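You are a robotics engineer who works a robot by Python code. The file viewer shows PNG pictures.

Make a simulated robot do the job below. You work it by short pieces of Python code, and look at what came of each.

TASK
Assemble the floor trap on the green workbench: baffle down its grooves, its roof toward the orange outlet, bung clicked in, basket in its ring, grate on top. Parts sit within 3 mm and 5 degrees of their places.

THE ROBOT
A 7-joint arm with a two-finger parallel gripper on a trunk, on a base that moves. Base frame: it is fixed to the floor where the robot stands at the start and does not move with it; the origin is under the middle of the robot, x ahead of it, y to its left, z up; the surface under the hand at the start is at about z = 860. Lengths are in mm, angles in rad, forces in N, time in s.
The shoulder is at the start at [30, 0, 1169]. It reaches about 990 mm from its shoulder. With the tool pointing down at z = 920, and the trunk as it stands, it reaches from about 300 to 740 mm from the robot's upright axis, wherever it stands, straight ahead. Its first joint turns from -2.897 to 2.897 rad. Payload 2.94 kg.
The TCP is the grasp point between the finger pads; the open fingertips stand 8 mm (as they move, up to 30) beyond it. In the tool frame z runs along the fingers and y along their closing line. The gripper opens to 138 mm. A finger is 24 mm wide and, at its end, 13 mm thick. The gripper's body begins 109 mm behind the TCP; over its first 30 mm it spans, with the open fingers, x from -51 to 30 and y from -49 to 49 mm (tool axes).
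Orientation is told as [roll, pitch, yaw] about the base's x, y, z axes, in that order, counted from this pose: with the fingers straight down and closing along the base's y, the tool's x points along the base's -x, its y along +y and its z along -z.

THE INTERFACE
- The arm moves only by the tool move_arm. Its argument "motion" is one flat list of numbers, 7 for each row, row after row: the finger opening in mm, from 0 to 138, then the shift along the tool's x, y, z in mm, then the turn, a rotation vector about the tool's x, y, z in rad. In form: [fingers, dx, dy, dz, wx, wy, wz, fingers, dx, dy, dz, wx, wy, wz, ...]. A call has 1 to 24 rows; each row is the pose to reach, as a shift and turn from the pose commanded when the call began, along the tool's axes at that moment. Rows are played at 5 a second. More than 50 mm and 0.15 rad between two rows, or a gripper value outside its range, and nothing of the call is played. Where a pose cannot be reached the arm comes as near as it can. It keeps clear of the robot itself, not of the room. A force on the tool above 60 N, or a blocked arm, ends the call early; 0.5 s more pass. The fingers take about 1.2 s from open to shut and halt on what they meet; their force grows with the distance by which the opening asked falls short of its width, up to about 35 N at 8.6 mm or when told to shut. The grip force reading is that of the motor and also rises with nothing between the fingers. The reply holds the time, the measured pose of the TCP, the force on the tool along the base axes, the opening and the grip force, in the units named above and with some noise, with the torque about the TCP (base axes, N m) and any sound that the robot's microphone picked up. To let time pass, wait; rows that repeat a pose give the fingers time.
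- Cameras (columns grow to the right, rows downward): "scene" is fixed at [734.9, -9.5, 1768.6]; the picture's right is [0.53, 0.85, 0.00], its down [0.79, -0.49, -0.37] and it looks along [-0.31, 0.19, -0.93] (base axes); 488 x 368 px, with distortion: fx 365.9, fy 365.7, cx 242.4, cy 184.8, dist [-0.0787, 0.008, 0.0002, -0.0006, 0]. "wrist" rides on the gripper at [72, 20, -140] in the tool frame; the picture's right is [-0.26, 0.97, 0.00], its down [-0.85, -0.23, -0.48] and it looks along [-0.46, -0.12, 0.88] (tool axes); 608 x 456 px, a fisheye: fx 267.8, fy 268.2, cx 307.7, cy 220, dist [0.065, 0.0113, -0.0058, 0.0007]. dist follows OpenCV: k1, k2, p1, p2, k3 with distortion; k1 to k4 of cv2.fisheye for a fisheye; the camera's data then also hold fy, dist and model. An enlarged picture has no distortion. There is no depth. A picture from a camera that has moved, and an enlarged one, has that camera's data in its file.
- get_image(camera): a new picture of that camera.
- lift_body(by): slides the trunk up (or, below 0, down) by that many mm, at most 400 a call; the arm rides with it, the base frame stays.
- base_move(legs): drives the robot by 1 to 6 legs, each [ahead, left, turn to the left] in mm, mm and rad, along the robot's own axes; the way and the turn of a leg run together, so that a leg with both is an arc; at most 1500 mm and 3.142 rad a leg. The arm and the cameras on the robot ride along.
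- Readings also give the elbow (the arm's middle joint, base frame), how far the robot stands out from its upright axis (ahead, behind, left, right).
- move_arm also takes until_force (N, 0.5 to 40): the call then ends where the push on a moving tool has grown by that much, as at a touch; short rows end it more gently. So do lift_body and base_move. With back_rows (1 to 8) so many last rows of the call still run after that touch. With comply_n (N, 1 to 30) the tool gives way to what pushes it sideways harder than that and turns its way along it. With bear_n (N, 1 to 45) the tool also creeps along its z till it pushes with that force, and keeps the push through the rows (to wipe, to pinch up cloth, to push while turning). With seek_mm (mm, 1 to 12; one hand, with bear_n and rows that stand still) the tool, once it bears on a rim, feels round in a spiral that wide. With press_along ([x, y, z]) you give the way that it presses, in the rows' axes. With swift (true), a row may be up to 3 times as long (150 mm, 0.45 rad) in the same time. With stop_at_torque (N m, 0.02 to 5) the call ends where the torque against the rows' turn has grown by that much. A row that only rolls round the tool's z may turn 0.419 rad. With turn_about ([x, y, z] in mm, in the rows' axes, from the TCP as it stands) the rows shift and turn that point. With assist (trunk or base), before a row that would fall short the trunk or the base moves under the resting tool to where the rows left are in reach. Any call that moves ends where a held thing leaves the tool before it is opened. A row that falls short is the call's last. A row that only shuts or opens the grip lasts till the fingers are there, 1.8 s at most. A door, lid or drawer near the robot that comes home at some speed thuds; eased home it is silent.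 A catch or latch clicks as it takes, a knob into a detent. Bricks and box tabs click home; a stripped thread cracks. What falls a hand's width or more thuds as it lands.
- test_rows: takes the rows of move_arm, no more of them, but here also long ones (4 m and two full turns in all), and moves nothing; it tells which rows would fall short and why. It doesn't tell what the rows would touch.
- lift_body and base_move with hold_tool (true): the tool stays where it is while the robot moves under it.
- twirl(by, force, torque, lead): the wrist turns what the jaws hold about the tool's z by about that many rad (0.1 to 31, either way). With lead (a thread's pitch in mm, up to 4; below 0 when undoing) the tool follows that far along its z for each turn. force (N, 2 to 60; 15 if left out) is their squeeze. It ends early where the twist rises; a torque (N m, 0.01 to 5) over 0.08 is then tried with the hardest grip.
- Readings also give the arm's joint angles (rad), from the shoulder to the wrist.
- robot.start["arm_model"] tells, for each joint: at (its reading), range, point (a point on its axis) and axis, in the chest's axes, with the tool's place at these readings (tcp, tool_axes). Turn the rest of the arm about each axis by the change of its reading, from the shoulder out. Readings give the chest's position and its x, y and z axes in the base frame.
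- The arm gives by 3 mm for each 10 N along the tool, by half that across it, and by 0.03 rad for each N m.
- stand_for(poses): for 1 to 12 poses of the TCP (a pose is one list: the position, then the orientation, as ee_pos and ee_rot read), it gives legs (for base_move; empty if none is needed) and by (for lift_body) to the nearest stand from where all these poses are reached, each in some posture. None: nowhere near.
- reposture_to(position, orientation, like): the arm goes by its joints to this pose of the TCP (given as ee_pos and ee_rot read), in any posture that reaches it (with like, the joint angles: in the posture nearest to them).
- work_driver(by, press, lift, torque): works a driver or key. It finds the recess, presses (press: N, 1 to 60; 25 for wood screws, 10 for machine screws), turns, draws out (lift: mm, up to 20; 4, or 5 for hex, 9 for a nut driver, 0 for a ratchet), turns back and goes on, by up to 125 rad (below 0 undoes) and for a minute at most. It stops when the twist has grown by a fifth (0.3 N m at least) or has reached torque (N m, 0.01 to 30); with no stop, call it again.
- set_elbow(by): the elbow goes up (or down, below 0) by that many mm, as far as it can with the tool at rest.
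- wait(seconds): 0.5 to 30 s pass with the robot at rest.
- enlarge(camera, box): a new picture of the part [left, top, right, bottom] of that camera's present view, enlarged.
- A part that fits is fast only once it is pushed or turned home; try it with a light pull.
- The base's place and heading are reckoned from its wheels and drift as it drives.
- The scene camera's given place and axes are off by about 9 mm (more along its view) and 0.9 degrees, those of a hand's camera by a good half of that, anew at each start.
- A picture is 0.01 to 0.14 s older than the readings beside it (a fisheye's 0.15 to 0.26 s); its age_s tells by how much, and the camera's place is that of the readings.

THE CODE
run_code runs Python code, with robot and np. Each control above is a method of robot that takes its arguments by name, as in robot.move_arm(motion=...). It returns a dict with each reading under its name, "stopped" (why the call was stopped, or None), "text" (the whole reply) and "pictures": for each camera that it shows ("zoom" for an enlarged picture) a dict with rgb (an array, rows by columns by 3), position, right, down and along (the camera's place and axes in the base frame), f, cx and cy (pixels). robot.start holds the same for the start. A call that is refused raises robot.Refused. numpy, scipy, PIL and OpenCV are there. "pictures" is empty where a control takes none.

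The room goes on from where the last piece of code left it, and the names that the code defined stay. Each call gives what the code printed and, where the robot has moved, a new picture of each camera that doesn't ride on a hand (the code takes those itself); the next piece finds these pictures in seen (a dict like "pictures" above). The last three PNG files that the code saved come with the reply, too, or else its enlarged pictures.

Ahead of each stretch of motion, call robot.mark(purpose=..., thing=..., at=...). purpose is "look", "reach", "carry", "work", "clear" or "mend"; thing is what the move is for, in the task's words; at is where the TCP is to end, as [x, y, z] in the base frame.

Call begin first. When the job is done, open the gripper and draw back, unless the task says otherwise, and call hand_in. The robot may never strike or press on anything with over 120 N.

Request:
begin()

```text
The code runs in /workdir/runs/start0.
clock: 0.0
ee_pos: [459.6, 55.6, 1249.8]
ee_rot: [0.001, 0.0, 0.001]
ft_force: [-0.4, 0.3, 0.6]
ft_torque: [0.03, 0.01, 0.04]
finger_gap: 138.4
grip_force: 0.0
joint angles: [-0.246, 0.134, -0.131, 1.536, 0.017, 1.473, 0.113]
elbow: [110.7, 17.6, 1519.8]
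trunk travel left (down, up): [-390.0, 64.0]
robot x, y, heading: [-0.6, -0.4, 0.001]
stands out: [510.0, 283.0, 283.0, 283.0]
chest position: [-0.7, 0.5, 1169.2]
chest axes: [[1.0, 0.0, 0.0], [0.0, 1.0, 0.0], [0.0, 0.0, 1.0]]
at 0 s; pictures: scene
```

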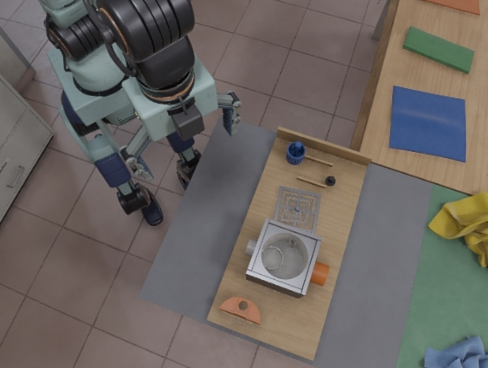

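```python
from PIL import Image
print(robot.start.keys())
print(robot.start['arm_model'])
r=robot.get_image(camera='wrist'); w0=r['pictures']['wrist']
Image.fromarray(w0['rgb']).resize((1216,912),Image.BICUBIC).save('w0.png')
print({k:v for k,v in w0.items() if k!='rgb'})
r=robot.enlarge(camera='scene',box=[230,200,340,310]); z1=r['pictures']['zoom']
Image.fromarray(z1['rgb']).save('z1.png')
print({k:v for k,v in z1.items() if k!='rgb'}, z1['rgb'].shape)
r=robot.enlarge(camera='scene',box=[260,125,370,235]); z2=r['pictures']['zoom']
Image.fromarray(z2['rgb']).save('z2.png')
```

```text
dict_keys(['stopped', 'text', 'clock', 'ee_pos', 'ee_rot', 'ft_force', 'ft_torque', 'finger_gap', 'grip_force', 'joint angles', 'elbow', 'trunk travel left (down, up)', 'robot x, y, heading', 'stands out', 'chest position', 'chest axes', 'pictures', 'arm_model'])
{'at': [-0.24557, 0.13352, -0.1302, 1.53554, 0.01815, 1.47358, 0.11397], 'range': [[-2.86234, 2.86234], [-1.46608, 2.05949], [-2.56563, 2.56563], [0.03491, 2.56563], [-2.86234, 2.86234], [-2.00713, 2.00713], [-3.00197, 3.00197]], 'point': [[30.0, 0.0, -140.0], [30.0, 0.0, 0.0], [44.0, 3.5, 107.0], [110.2, 15.5, 352.3], [224.2, 29.2, 375.4], [459.5, 56.3, 352.4], [459.5, 56.4, 282.4]], 'axis': [[0.0, 0.0, -1.0], [-0.243, 0.97, 0.0], [0.1292, 0.0324, 0.9911], [-0.1161, 0.9931, -0.0173], [0.9887, 0.1139, -0.097], [-0.1143, 0.9934, 0.0008], [0.0, 0.0008, -1.0]], 'slides': [False, False, False, False, False, False, False], 'tcp': [459.5, 56.6, 80.4], 'tool_axes': [[-1.0, -0.0006, 0.0], [-0.0006, 1.0, 0.0008], [0.0, 0.0008, -1.0]]}
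{'position': array([ 385.7,   75.5, 1390.1]), 'right': array([0.2611, 0.9653, 0.0017]), 'down': array([ 0.8494, -0.2306,  0.4746]), 'along': array([ 0.4586, -0.1225, -0.8802]), 'f': 267.8, 'cx': 307.7, 'cy': 220.0, 'fy': 268.2, 'dist': array([ 0.065 ,  0.0113, -0.0058,  0.0007]), 'model': 'fisheye', 'age_s': 0.167}
{'position': array([ 734.9,   -9.5, 1768.6]), 'right': array([0.5271, 0.8498, 0.    ]), 'down': array([ 0.7911, -0.4907, -0.3653]), 'along': array([-0.3105,  0.1926, -0.9309]), 'f': 1216.1, 'cx': 99.9, 'cy': -50.5, 'age_s': 0.035} (372, 488, 3)
at 0 s; pictures: w0.png, z1.png, z2.png
```

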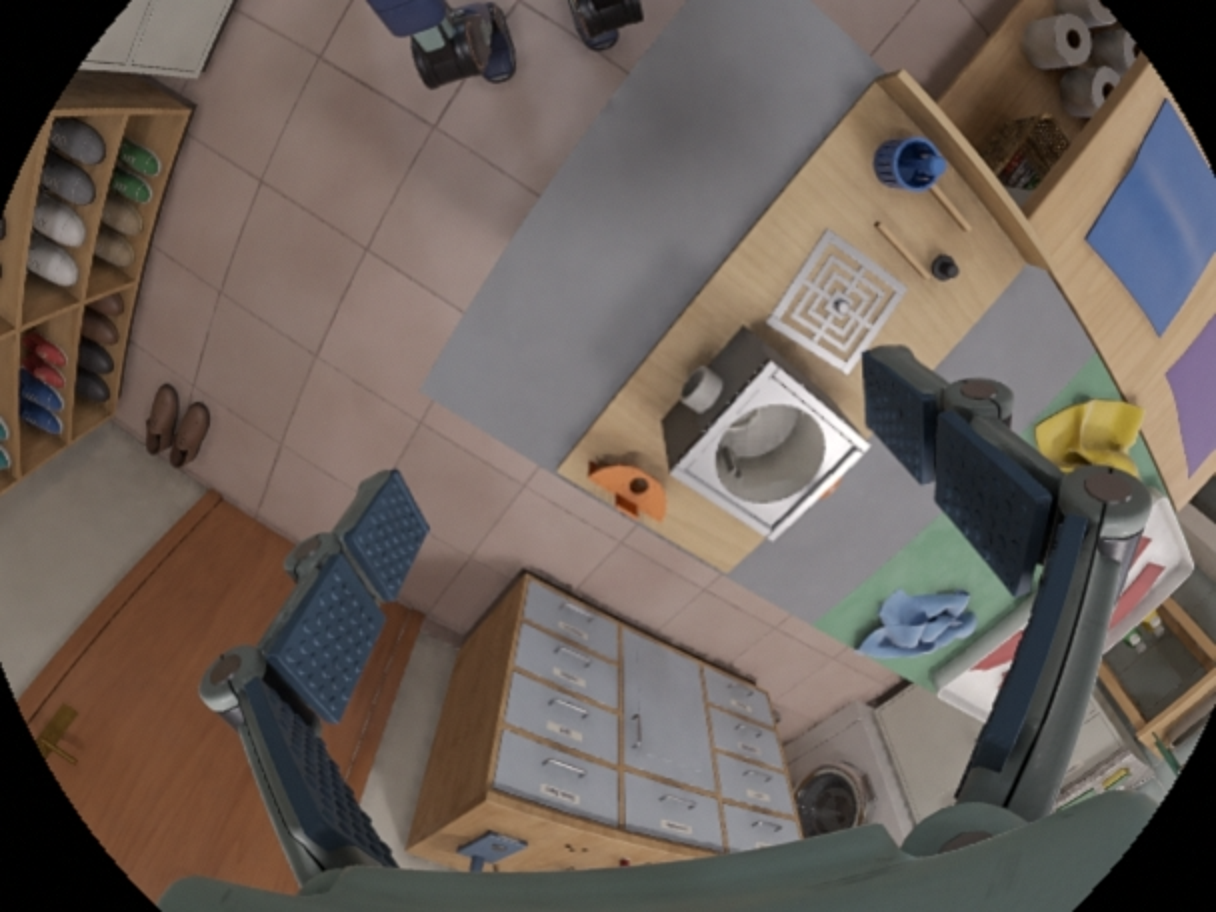

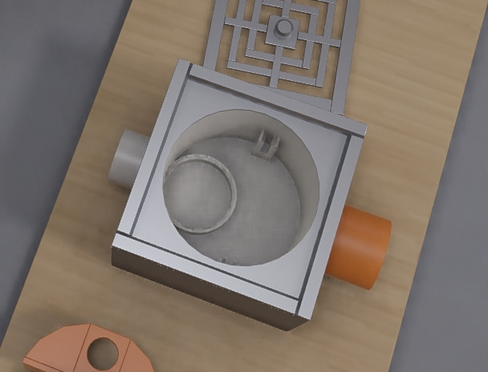

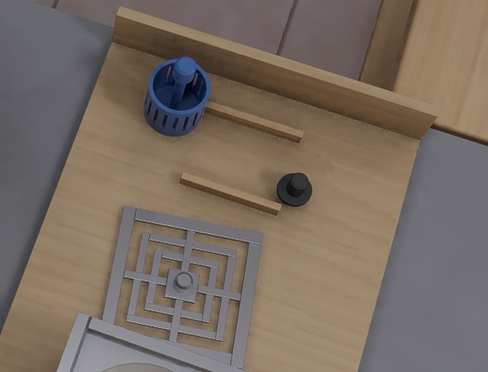

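```python
def zoom(cam,box,name,scale=2):
    r=robot.enlarge(camera=cam,box=box); z=r['pictures']['zoom']
    im=Image.fromarray(z['rgb']); im.resize((im.width*scale,im.height*scale),Image.BICUBIC).save(name)
    print(name,{k:v for k,v in z.items() if k!='rgb'}, z['rgb'].shape)
    return z
sb=zoom('scene',[208,286,272,334],'a.png')
wb=zoom('wrist',[280,220,346,270],'b.png')
wt=zoom('wrist',[315,160,455,280],'c.png')
```

```text
a.png {'position': array([ 734.9,   -9.5, 1768.6]), 'right': array([0.5271, 0.8498, 0.    ]), 'down': array([ 0.7911, -0.4907, -0.3653]), 'along': array([-0.3105,  0.1926, -0.9309]), 'f': 2751.3, 'cx': 261.7, 'cy': -765.9, 'age_s': 0.035} (372, 488, 3)
b.png {'position': array([ 385.7,   75.5, 1390.1]), 'right': array([0.2611, 0.9653, 0.0017]), 'down': array([ 0.8494, -0.2306,  0.4746]), 'along': array([ 0.4586, -0.1225, -0.8802]), 'f': 2268.1, 'cx': 257.8, 'cy': 89.2, 'age_s': 0.167} (608, 608, 3)
c.png {'position': array([ 385.7,   75.5, 1390.1]), 'right': array([0.2611, 0.9653, 0.0017]), 'down': array([ 0.8494, -0.2306,  0.4746]), 'along': array([ 0.4586, -0.1225, -0.8802]), 'f': 1047.8, 'cx': -29.0, 'cy': 303.8, 'age_s': 0.167} (608, 608, 3)
at 0 s; pictures: a.png, b.png, c.png
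```

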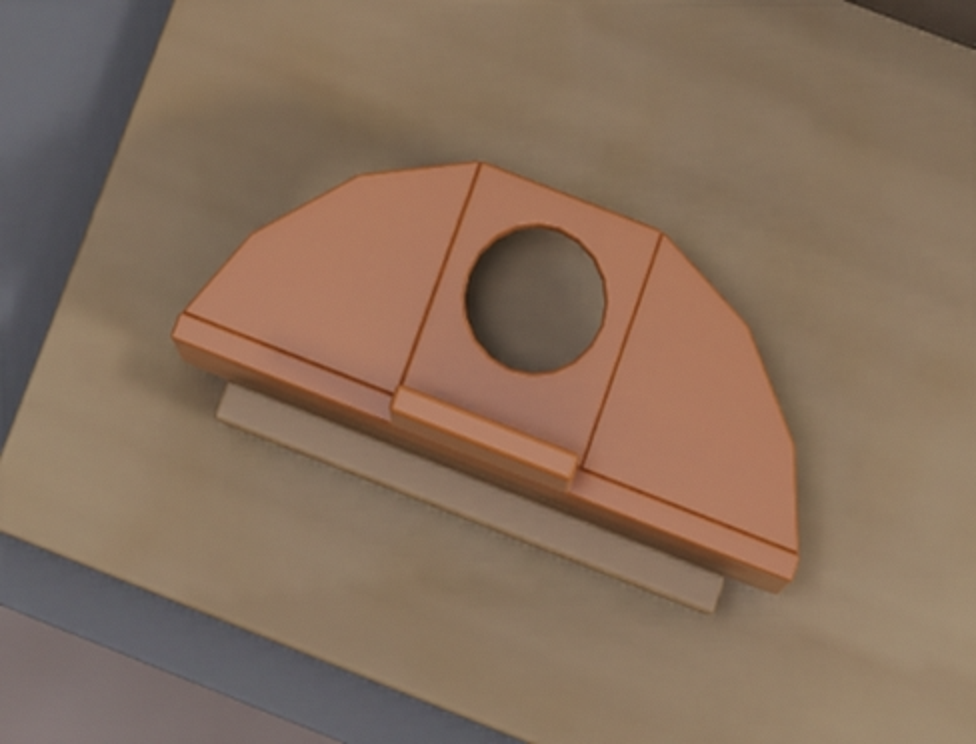

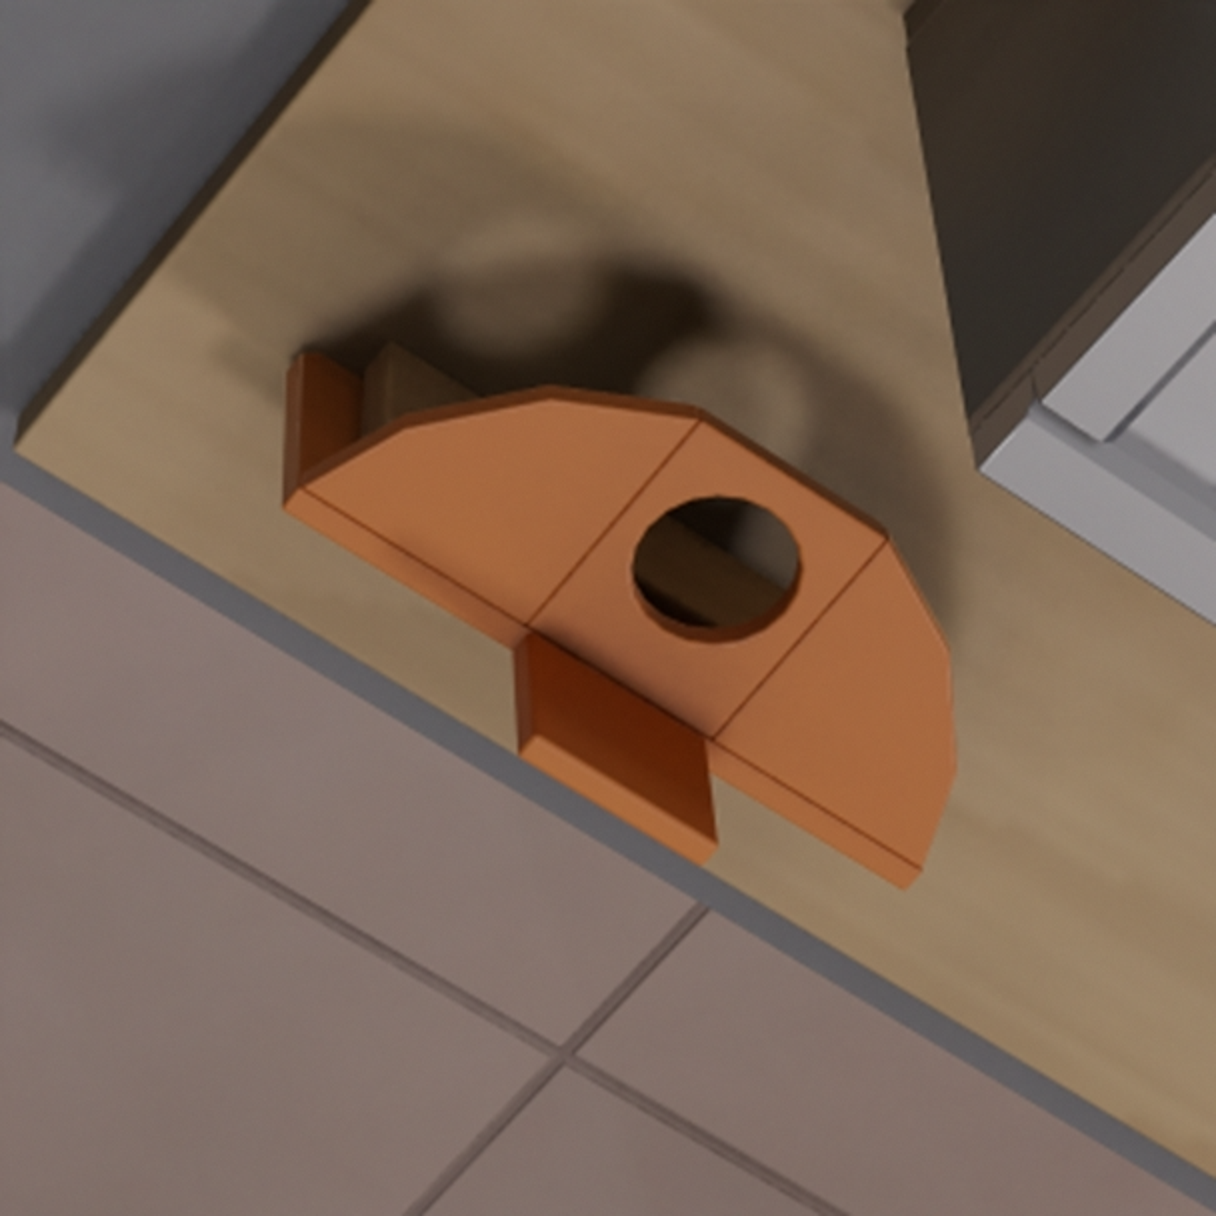

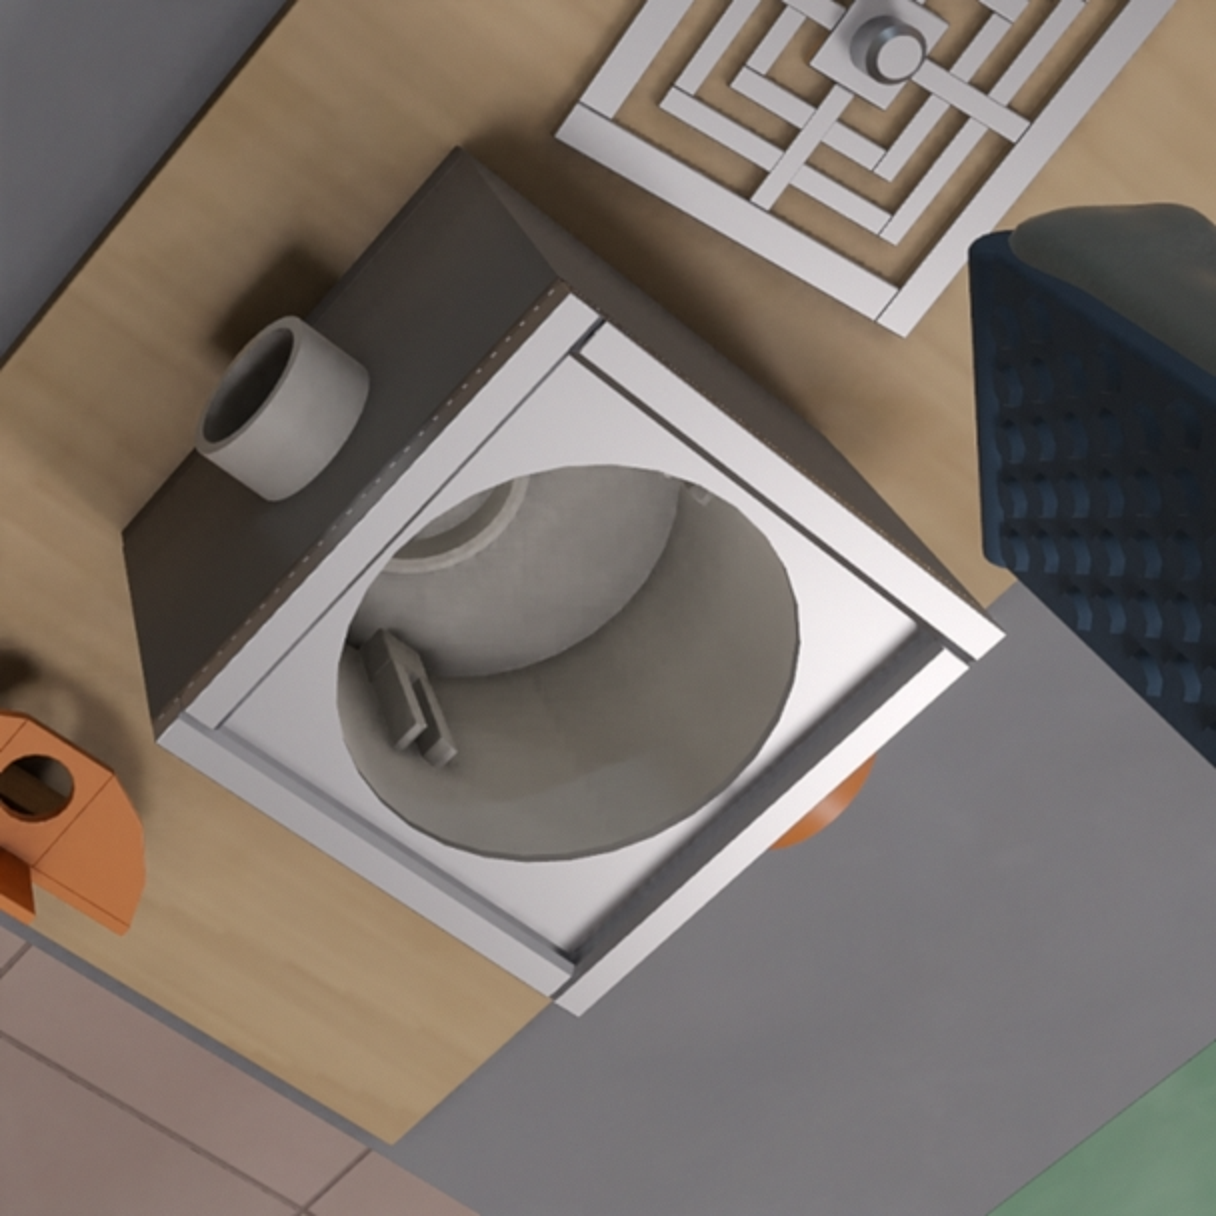

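```python
st=zoom('scene',[240,215,332,300],'a.png')
wk=zoom('wrist',[425,60,500,150],'b.png')
wg=zoom('wrist',[378,108,460,192],'c.png')
```

```text
a.png {'position': array([ 734.9,   -9.5, 1768.6]), 'right': array([0.5271, 0.8498, 0.    ]), 'down': array([ 0.7911, -0.4907, -0.3653]), 'along': array([-0.3105,  0.1926, -0.9309]), 'f': 1576.3, 'cx': 53.6, 'cy': -130.4, 'age_s': 0.035} (372, 488, 3)
b.png {'position': array([ 385.7,   75.5, 1390.1]), 'right': array([0.2611, 0.9653, 0.0017]), 'down': array([ 0.8494, -0.2306,  0.4746]), 'along': array([ 0.4586, -0.1225, -0.8802]), 'f': 1216.9, 'cx': -554.2, 'cy': 949.4, 'age_s': 0.167} (608, 608, 3)
c.png {'position': array([ 385.7,   75.5, 1390.1]), 'right': array([0.2611, 0.9653, 0.0017]), 'down': array([ 0.8494, -0.2306,  0.4746]), 'along': array([ 0.4586, -0.1225, -0.8802]), 'f': 1567.4, 'cx': -421.1, 'cy': 765.3, 'age_s': 0.167} (608, 608, 3)
at 0 s; pictures: a.png, b.png, c.png
```

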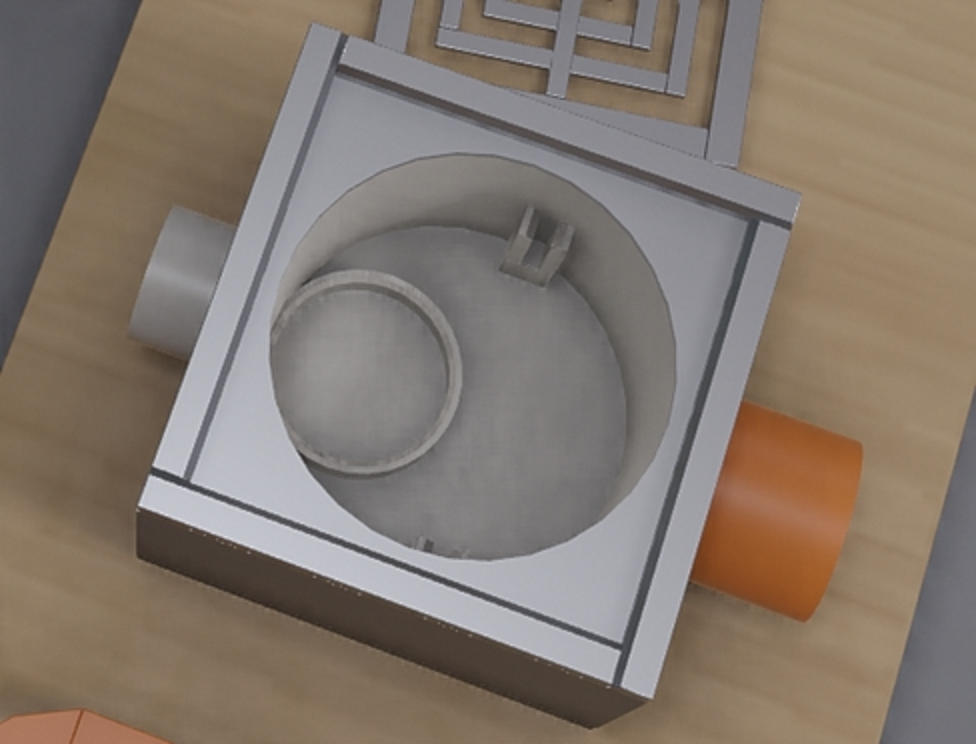

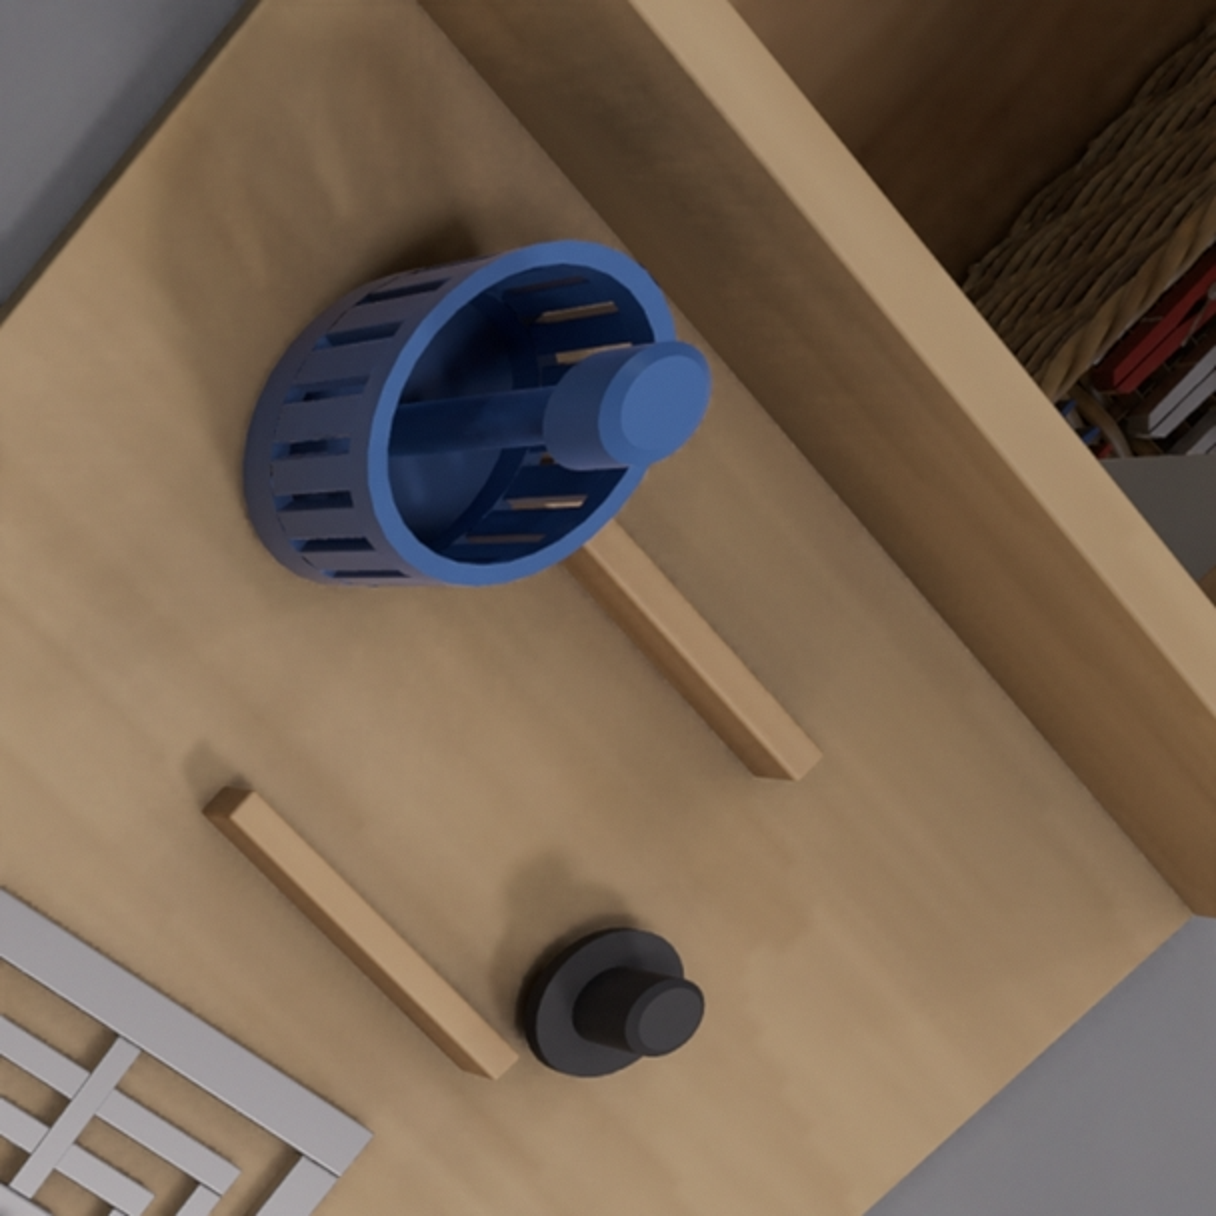

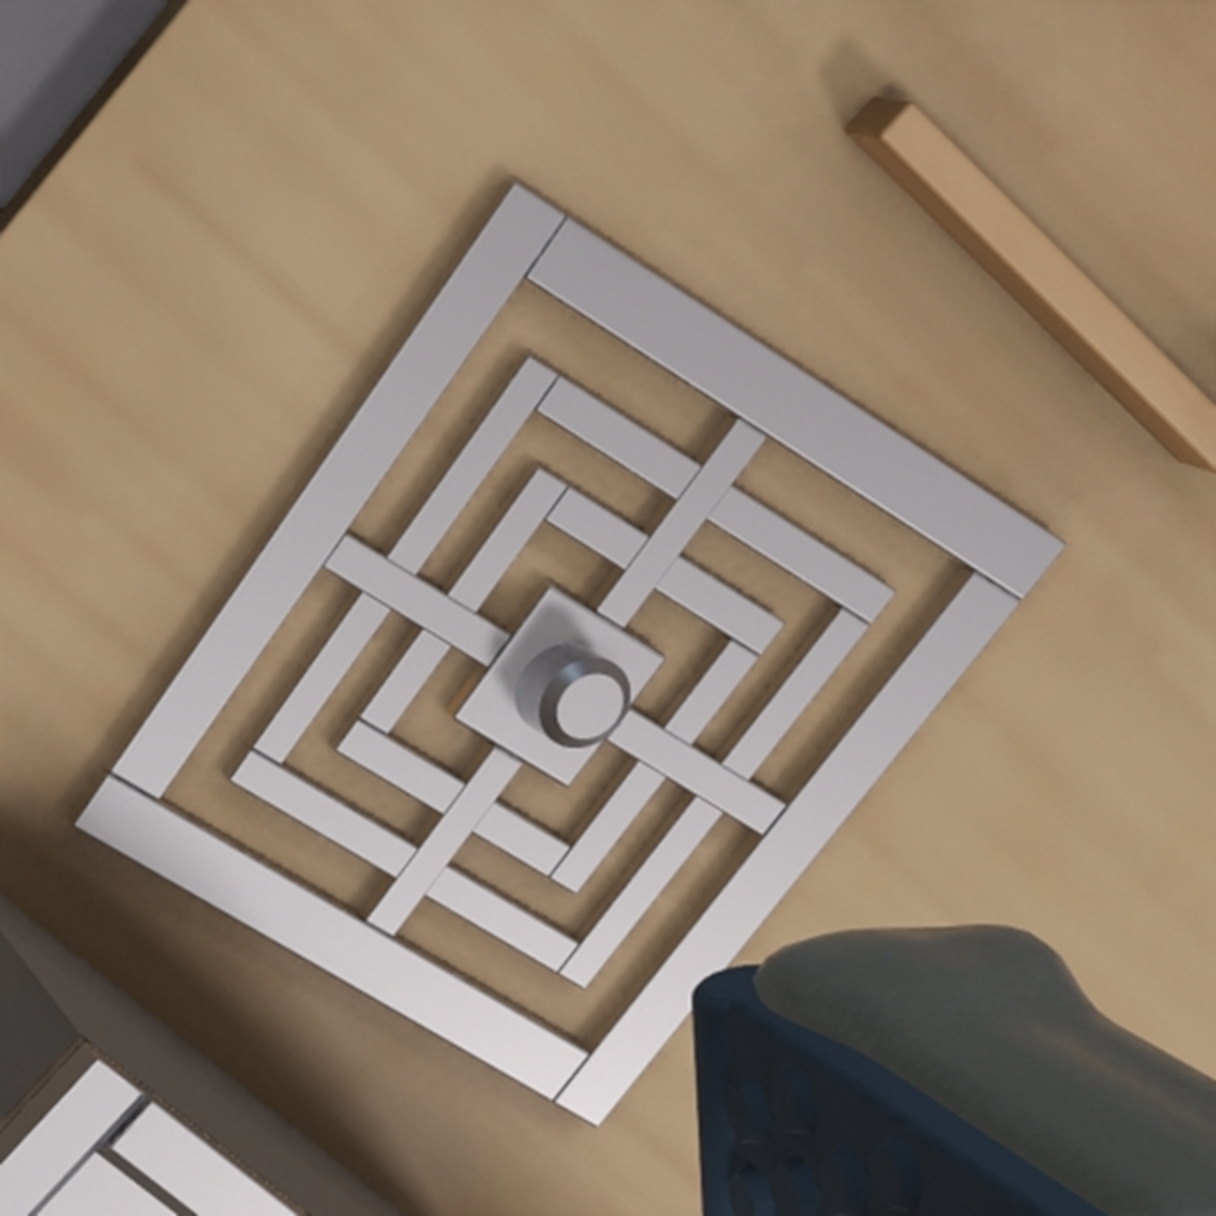

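```python
sk=zoom('scene',[278,136,346,192],'a.png')
sg=zoom('scene',[265,180,335,236],'b.png')
si=zoom('scene',[255,230,315,282],'c.png')
```

```text
a.png {'position': array([ 734.9,   -9.5, 1768.6]), 'right': array([0.5271, 0.8498, 0.    ]), 'down': array([ 0.7911, -0.4907, -0.3653]), 'along': array([-0.3105,  0.1926, -0.9309]), 'f': 2413.8, 'cx': -218.1, 'cy': 324.6, 'age_s': 0.035} (372, 488, 3)
b.png {'position': array([ 734.9,   -9.5, 1768.6]), 'right': array([0.5271, 0.8498, 0.    ]), 'down': array([ 0.7911, -0.4907, -0.3653]), 'along': array([-0.3105,  0.1926, -0.9309]), 'f': 2417.4, 'cx': -138.8, 'cy': 31.8, 'age_s': 0.035} (372, 488, 3)
c.png {'position': array([ 734.9,   -9.5, 1768.6]), 'right': array([0.5271, 0.8498, 0.    ]), 'down': array([ 0.7911, -0.4907, -0.3653]), 'along': array([-0.3105,  0.1926, -0.9309]), 'f': 2579.2, 'cx': -58.7, 'cy': -319.1, 'age_s': 0.035} (372, 488, 3)
at 0 s; pictures: a.png, b.png, c.png
```

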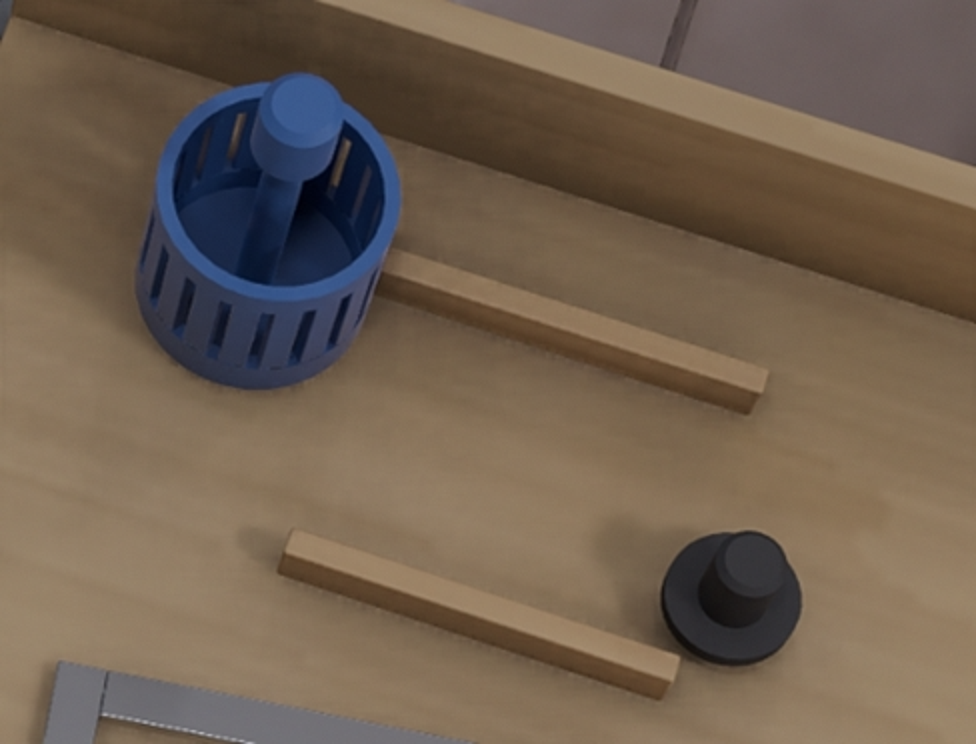

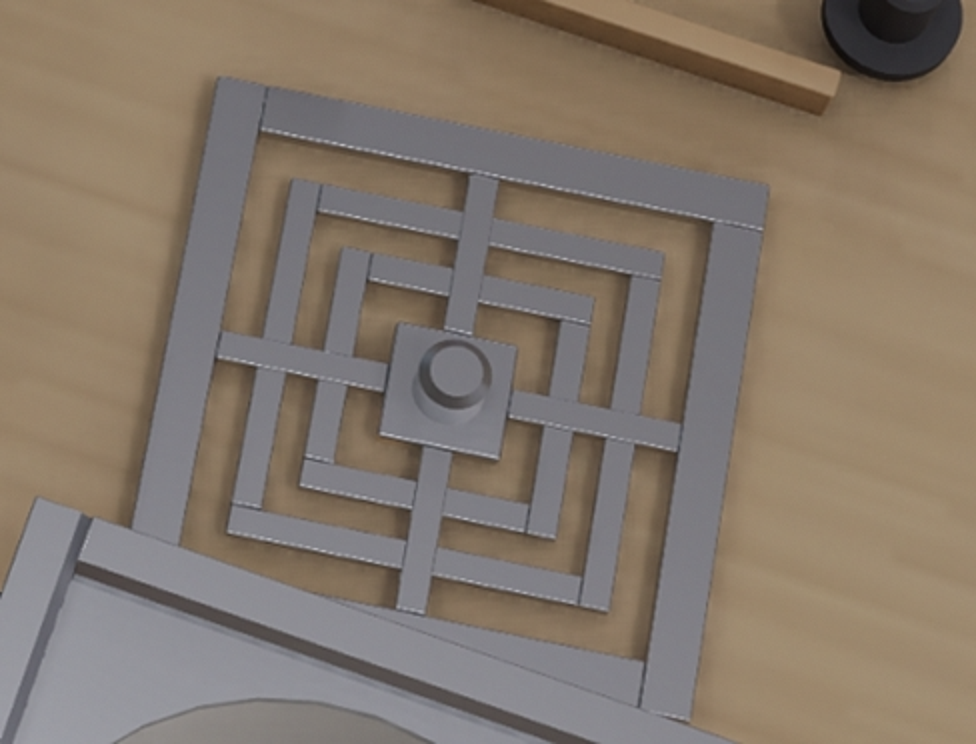

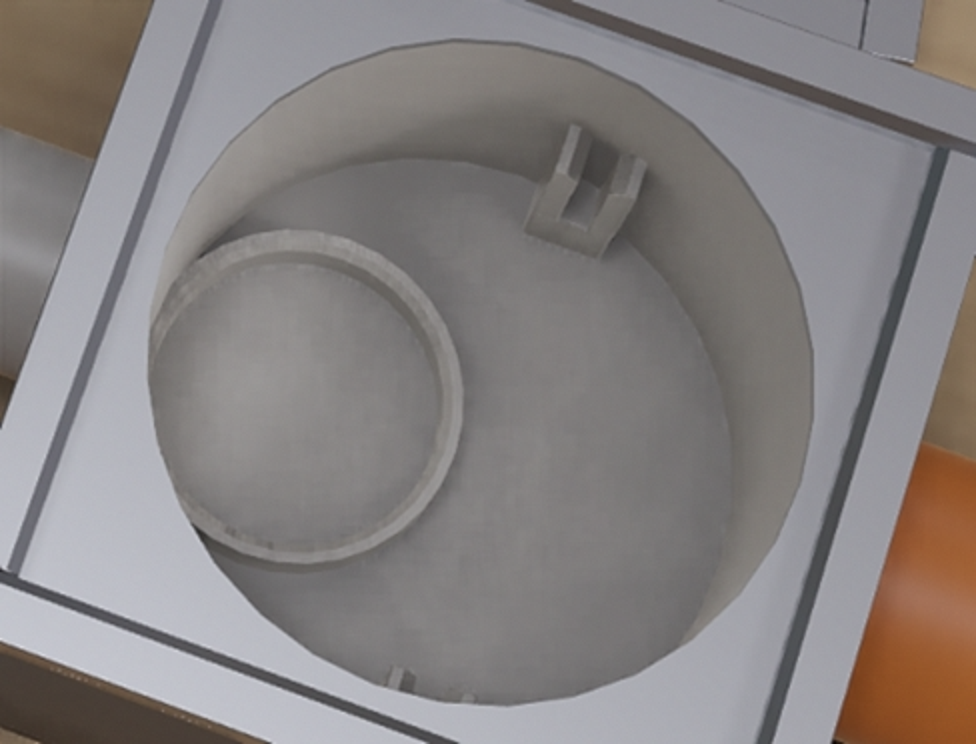

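```python
from scipy.spatial.transform import Rotation as Rot
from scipy.optimize import least_squares
np.set_printoptions(precision=2,suppress=True,linewidth=150)
def camR(z): 
    M=np.array([z['right'],z['down'],z['along']]).T
    u,s,vt=np.linalg.svd(M); return u@vt
def ray0(z,p,s=2):
    u=(p[0]+0.5)/s-0.5; v=(p[1]+0.5)/s-0.5
    d=np.array([(u-z['cx'])/z['f'],(v-z['cy'])/z['f'],1]); d=camR(z)@d
    return np.array(z['position']),d/np.linalg.norm(d)
def tri(rays):
    A=np.zeros((3,3));b=np.zeros(3)
    for o,d in rays:
        P=np.eye(3)-np.outer(d,d);A+=P;b+=P@o
    x=np.linalg.solve(A,b)
    return x,[np.linalg.norm(np.cross(x-o,d)) for o,d in rays]
OBS={
'bL_back':[(sb,(173,335)),(wb,(284,507))],
'bL_roof':[(sb,(184,313)),(wb,(301,486))],
'bR_back':[(sb,(793,578)),(wb,(906,889))],
'bR_roof':[(sb,(797,552)),(wb,(921,870))],
'roofL':[(sb,(481,163)),(wb,(700,420))],
'roofR':[(sb,(662,235)),(wb,(886,541))],
'tabLr':[(sb,(401,386)),(wb,(537,734))],
'tabLb':[(sb,(392,411)),(wb,(520,753))],
'tabRr':[(sb,(577,457)),(wb,(718,843))],
'tabRb':[(sb,(569,481)),(wb,(702,863))],
'hole':[(sb,(536,299)),(wb,(717,570))],
'T1':[(st,(311,24)),(wt,(570,291))],
'T2':[(st,(801,194)),(wt,(1005,634))],
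'T3':[(st,(654,698)),(wt,(579,1016))],
'T4':[(st,(139,506)),(wt,(158,741))],
'G1':[(sg,(219,76)),(wg,(515,182))],
'G2':[(sg,(769,185)),(wg,(1066,543))],
'G3':[(sg,(691,718)),(wg,(598,1126))],
'Gk':[(sg,(455,372)),(wg,(590,705))],
'basket':[(sk,(301,104)),(wk,(660,402))],
'bung':[(sk,(750,560)),(wk,(668,1017))],
'r1':[(sk,(293,529)),(wk,(253,791))],
'r2':[(sk,(680,657)),(wk,(518,1058))],
'r3':[(sk,(768,371)),(wk,(822,755))],
}
P={}
for k,o in OBS.items():
    x,e=tri([ray0(z,p) for z,p in o]);P[k]=x;print(k,x,np.array(e))
for a,b in [('T1','T2'),('T2','T3'),('T3','T4'),('T4','T1'),('G1','G2'),('G2','G3'),('bL_back','bR_back'),('tabLb','tabRb')]:
    d=P[b]-P[a];print(a,b,np.linalg.norm(d),np.degrees(np.arctan2(d[1],d[0])))
```

```text
bL_back [673.32 -31.96 909.71] [0.39 0.39]
bL_roof [671.42 -29.12 908.87] [0.3 0.3]
bR_back [750.05  28.97 911.49] [1.65 1.65]
bR_roof [747.4   31.47 911.69] [1.74 1.74]
roofL [676.46  20.36 906.39] [1.07 1.07]
roofR [699.58  38.35 906.96] [1.51 1.51]
tabLr [698.36  -6.56 933.83] [0.9 0.9]
tabLb [700.58  -9.36 933.77] [0.95 0.95]
tabRr [719.87  10.35 934.04] [1.45 1.45]
tabRb [722.02   7.71 934.45] [1.5 1.5]
hole [697.4   17.17 908.3 ] [1.17 1.17]
T1 [565.11 161.33 971.38] [2.76 2.76]
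T2 [669.49 243.11 977.46] [4.1 4.1]
T3 [751.14 137.88 980.33] [3.07 3.07]
T4 [647.48  55.54 977.03] [1.6 1.6]
G1 [486.47 264.89 861.15] [3.01 3.01]
G2 [564.11 344.45 866.5 ] [4.28 4.28]
G3 [644.67 265.7  870.09] [3.43 3.43]
Gk [566.06 264.79 878.48] [3.62 3.62]
basket [435.26 346.8  940.76] [4.72 4.72]
bung [547.65 384.3  893.57] [4.97 4.97]
r1 [489.49 318.95 870.79] [3.86 3.86]
r2 [553.64 367.38 875.72] [4.53 4.53]
r3 [511.57 421.44 874.05] [5.22 5.22]
T1 T2 132.74741555898882 38.07639113776057
T2 T3 133.22475955333002 -52.193474487818456
T3 T4 132.42669900692633 -141.53815224122695
T4 T1 134.20276930719447 127.90460661860554
G1 G2 111.29144289400028 45.69626297565181
G2 G3 112.7109761536382 -44.349973931890865
bL_back bR_back 98.00013411381174 38.44991461242328
tabLb tabRb 27.41161420377789 38.52828428654502
at 0 s; pictures: none, as the robot has not moved
```

```python
sf=zoom('scene',[105,75,255,190],'a.png')
wf1=zoom('wrist',[130,220,230,320],'b.png')
wf2=zoom('wrist',[415,160,515,260],'c.png')
```

```text
a.png {'position': array([ 734.9,   -9.5, 1768.6]), 'right': array([0.53, 0.85, 0.  ]), 'down': array([ 0.79, -0.49, -0.37]), 'along': array([-0.31,  0.19, -0.93]), 'f': 1163.3, 'cx': 446.0, 'cy': 355.6, 'age_s': 0.035} (372, 488, 3)
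b.png {'position': array([ 385.7,   75.5, 1390.1]), 'right': array([0.26, 0.97, 0.  ]), 'down': array([ 0.85, -0.23,  0.47]), 'along': array([ 0.46, -0.12, -0.88]), 'f': 1242.6, 'cx': 976.8, 'cy': 29.5, 'age_s': 0.167} (608, 608, 3)
c.png {'position': array([ 385.7,   75.5, 1390.1]), 'right': array([0.26, 0.97, 0.  ]), 'down': array([ 0.85, -0.23,  0.47]), 'along': array([ 0.46, -0.12, -0.88]), 'f': 1171.5, 'cx': -491.0, 'cy': 357.7, 'age_s': 0.167} (608, 608, 3)
at 0 s; pictures: a.png, b.png, c.png
```

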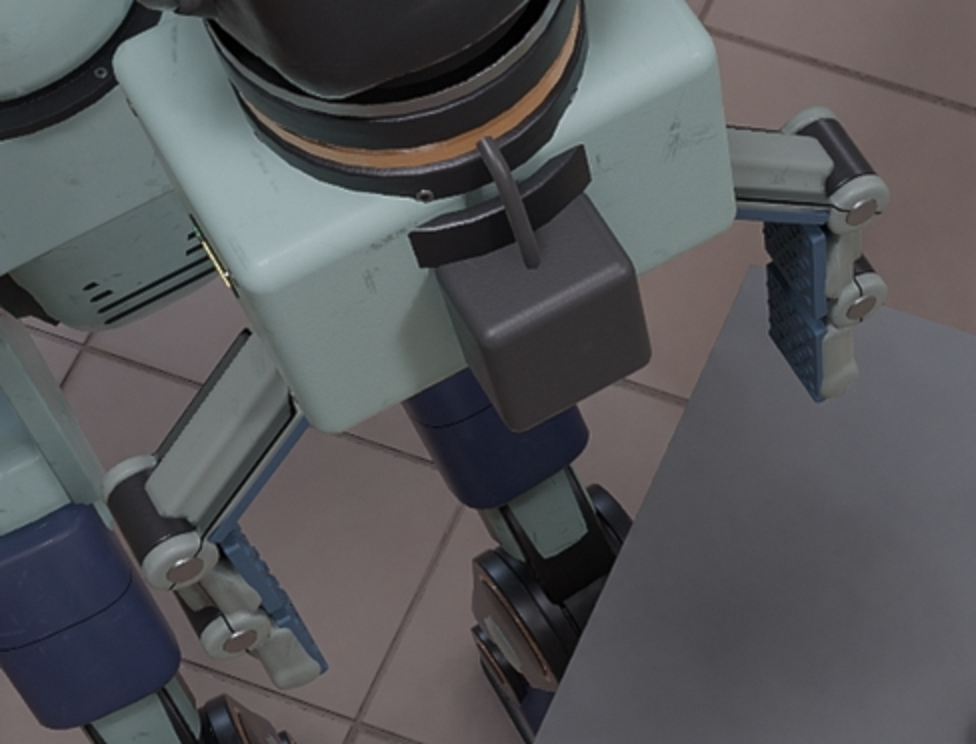

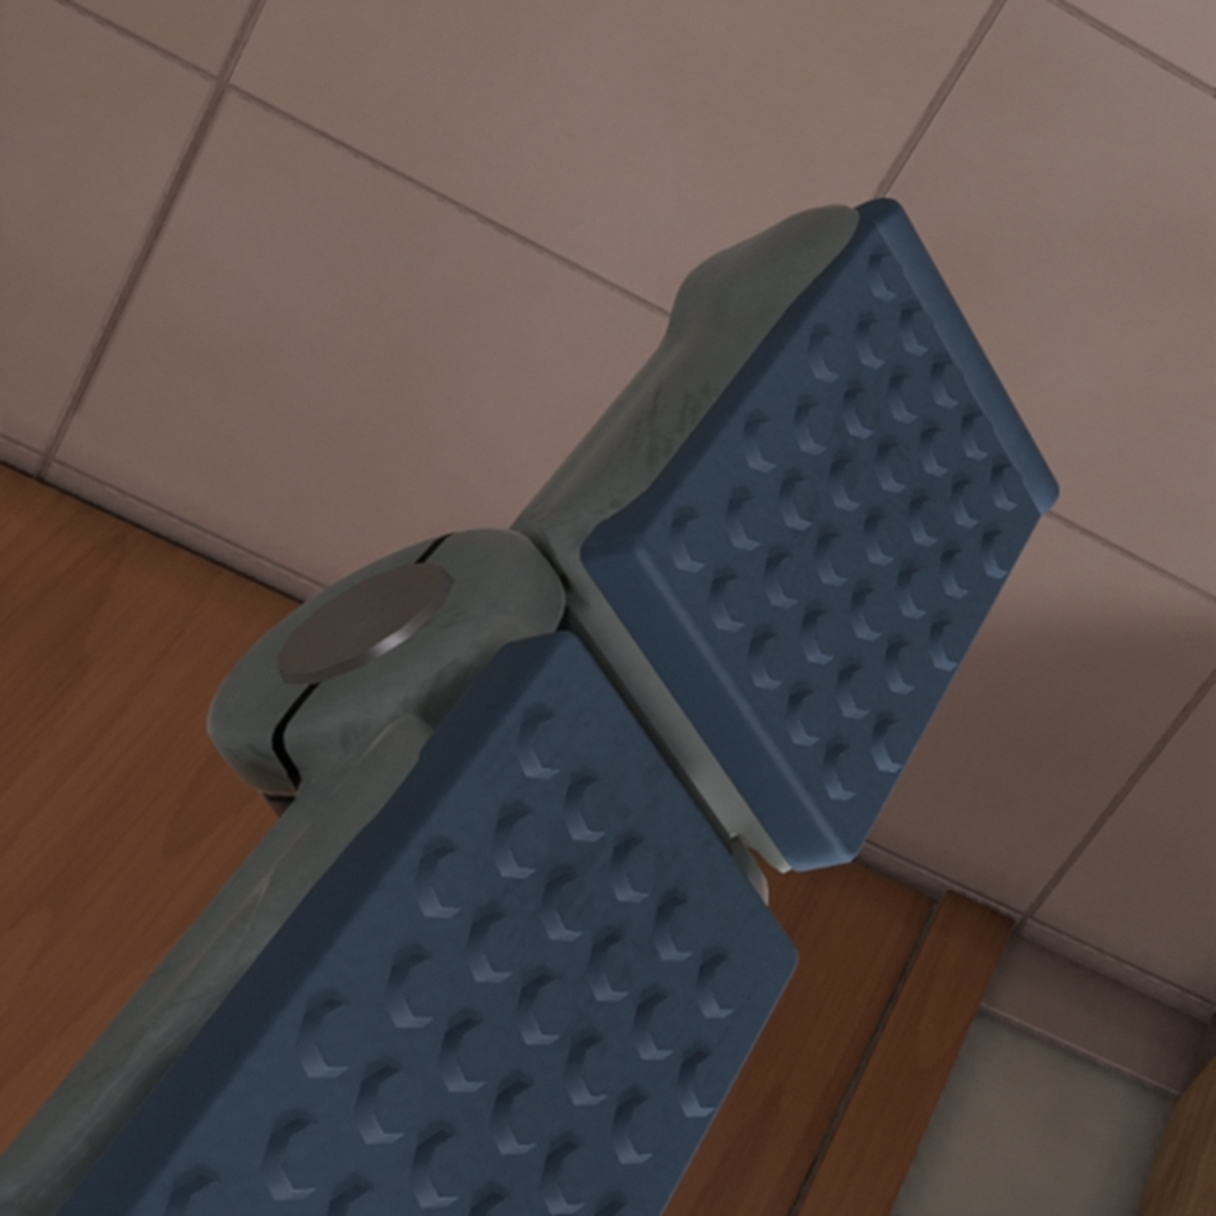

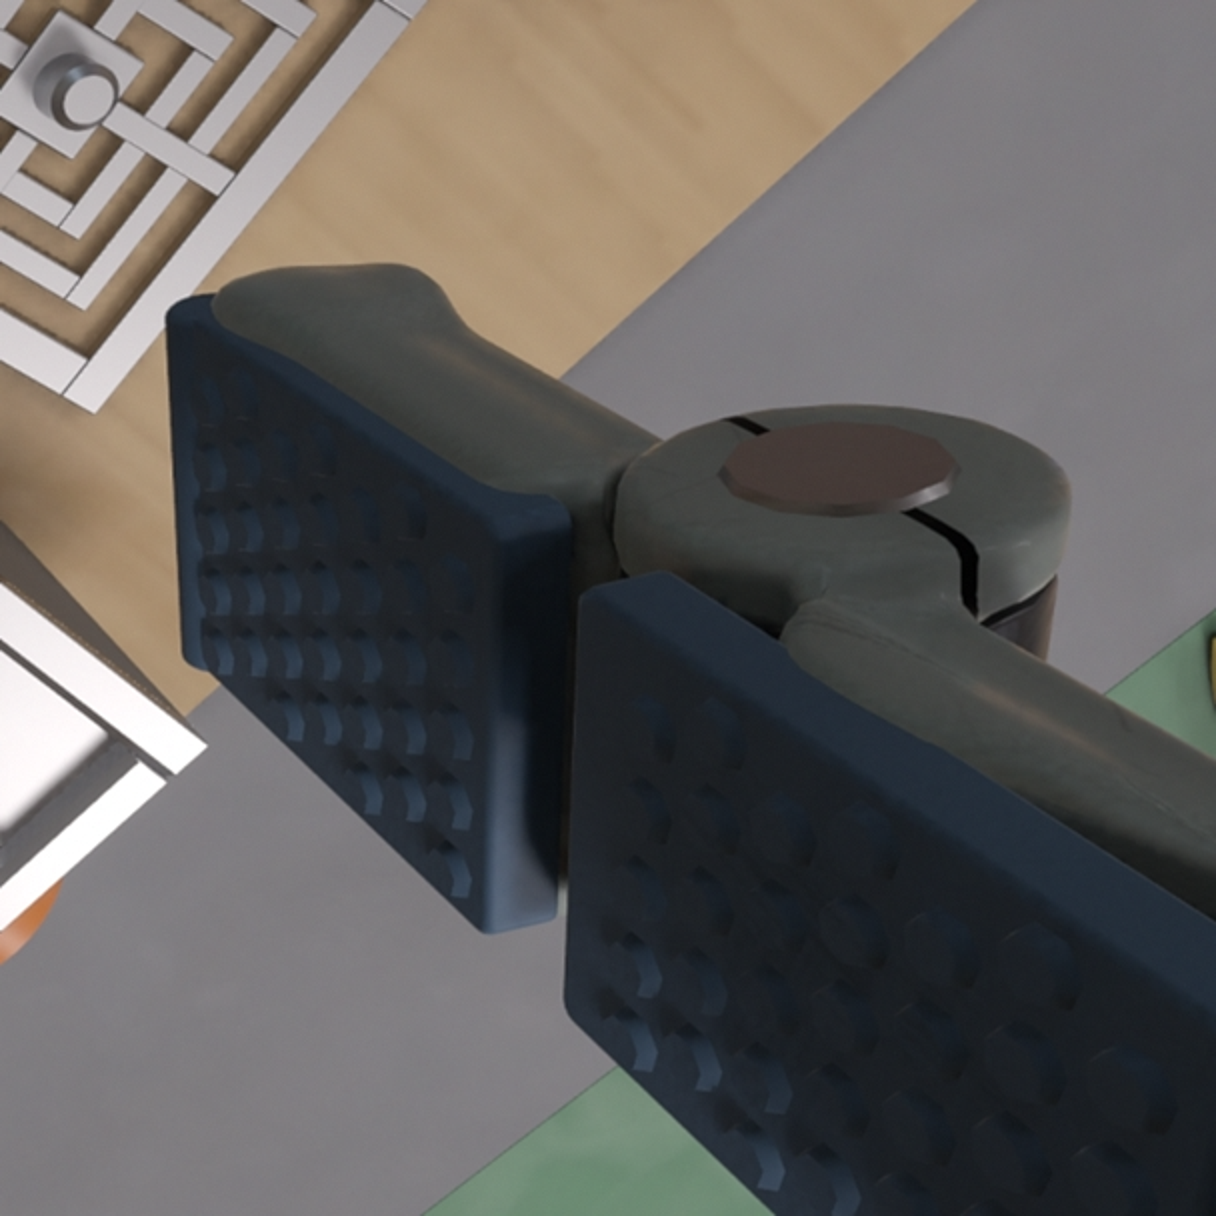

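```python
R0=np.diag([-1.,1,-1])
def Rtool(rpy): return Rot.from_euler('xyz',rpy).as_matrix()@R0
def Ryaw(deg): return Rtool([0,0,np.radians(deg)])
r=robot.get_image(camera='wrist'); print(r['text']); print(r.keys())
tp=np.array(robot.start['ee_pos']);tR=Rtool(robot.start['ee_rot'])
print(tR.T@(w0['position']-tp), np.round(tR.T@camR(w0),4).tolist())
def toolray(z,p,tp,tR):
    o,d=ray0(z,p); return tR.T@(o-tp),tR.T@d
def hit(r,ax,val):
    o,d=r; return o+d*(val-o[ax])/d[ax]
for z,p,y in [(wf1,(897,198),-69),(wf1,(1061,493),-69),(wf1,(640,548),-69),(wf1,(853,860),-69),(wf2,(166,310),69),(wf2,(183,662),69),(wf2,(497,525),69),(wf2,(483,933),69)]:
    print(hit(toolray(z,p,tp,tR),1,y))
for x in (12,15,17):
  print('x',x)
  for z,p in [(wf1,(366,622)),(wf2,(840,463)),(wf1,(208,715)),(wf2,(1070,490))]:
    print(hit(toolray(z,p,tp,tR),0,x))
for a,b in [((sf,(860,308)),(wf2,(840,463))),((sf,(240,640)),(wf1,(366,622)))]:
    for x in (-12,-15,-17): print('scene',hit(toolray(*a,tp,tR),0,x))
poses=[[710,0,945,0,0,np.radians(38)],[668,157,1080,0,0,np.radians(-52)],[668,157,960,0,0,np.radians(-52)],[547,384,900,0,0,np.radians(38)],[683,170,965,0,0,np.radians(38)],[435,346,950,0,0,np.radians(38)],[566,265,895,0,0,np.radians(45)]]
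print(robot.stand_for(poses=poses)['text'])
```

```text
taken
dict_keys(['stopped', 'text', 'taken', 'pictures'])
[  73.88   20.11 -140.28] [[-0.2621, -0.8492, -0.4584], [0.965, -0.231, -0.1238], [-0.0007, -0.4749, 0.8801]]
[  9.67 -69.    -1.22]
[-15.49 -69.    -1.18]
[ 10.04 -69.   -37.06]
[-13.82 -69.   -36.7 ]
[ 18.6   69.   -19.34]
[ -3.17  69.   -19.72]
[ 20.08  69.   -51.2 ]
[ -0.94  69.   -51.09]
x 12
[ 12.   -81.42 -41.28]
[ 12.    90.76 -39.33]
[ 12.   -87.03 -46.48]
[ 12.    96.02 -45.81]
x 15
[ 15.   -76.5  -46.08]
[ 15.    87.34 -44.22]
[ 15.   -81.84 -51.03]
[ 15.    92.34 -50.39]
x 17
[ 17.   -73.21 -49.28]
[ 17.    85.05 -47.49]
[ 17.   -78.37 -54.06]
[ 17.    89.89 -53.45]
scene [-12.    88.76 -16.63]
scene [-15.    87.01 -22.35]
scene [-17.    85.85 -26.17]
scene [-12.   -81.8  -17.37]
scene [-15.   -81.61 -23.08]
scene [-17.   -81.48 -26.89]
legs: None
by: None
at 0 s; pictures: scene
```

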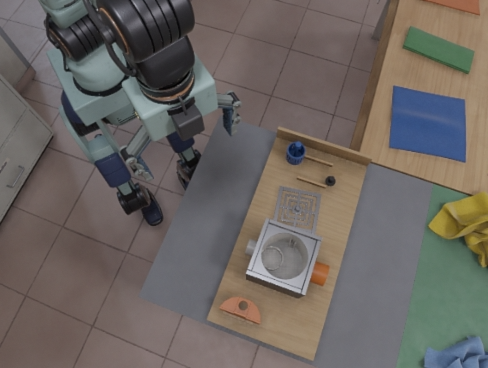

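```python
for p in poses:
    print(p[:3],robot.stand_for(poses=[p])['text'].replace('\n',' '))
    R=Rtool(p[3:]); row=[30]+list(tR.T@(np.array(p[:3])-tp))+list(Rot.from_matrix(tR.T@R).as_rotvec())
    print('   ',robot.test_rows(motion=[float(v) for v in row])['text'])
```

```text
[710, 0, 945] legs: [[150.0, -225.0, 0.0]] by: 0.0
    every row is in reach
[668, 157, 1080] legs: [[150.0, -225.0, 0.0]] by: 0.0
    every row is in reach
[668, 157, 960] legs: [[150.0, -225.0, 0.0]] by: 0.0
    every row is in reach
[547, 384, 900] legs: [[0.0, 525.0, 0.0]] by: 0.0
    every row is in reach
[683, 170, 965] legs: [[150.0, -225.0, 0.0]] by: 0.0
    every row is in reach
[435, 346, 950] legs: [] by: 0.0
    every row is in reach
[566, 265, 895] legs: [] by: 0.0
    every row is in reach
at 0 s; pictures: scene
```

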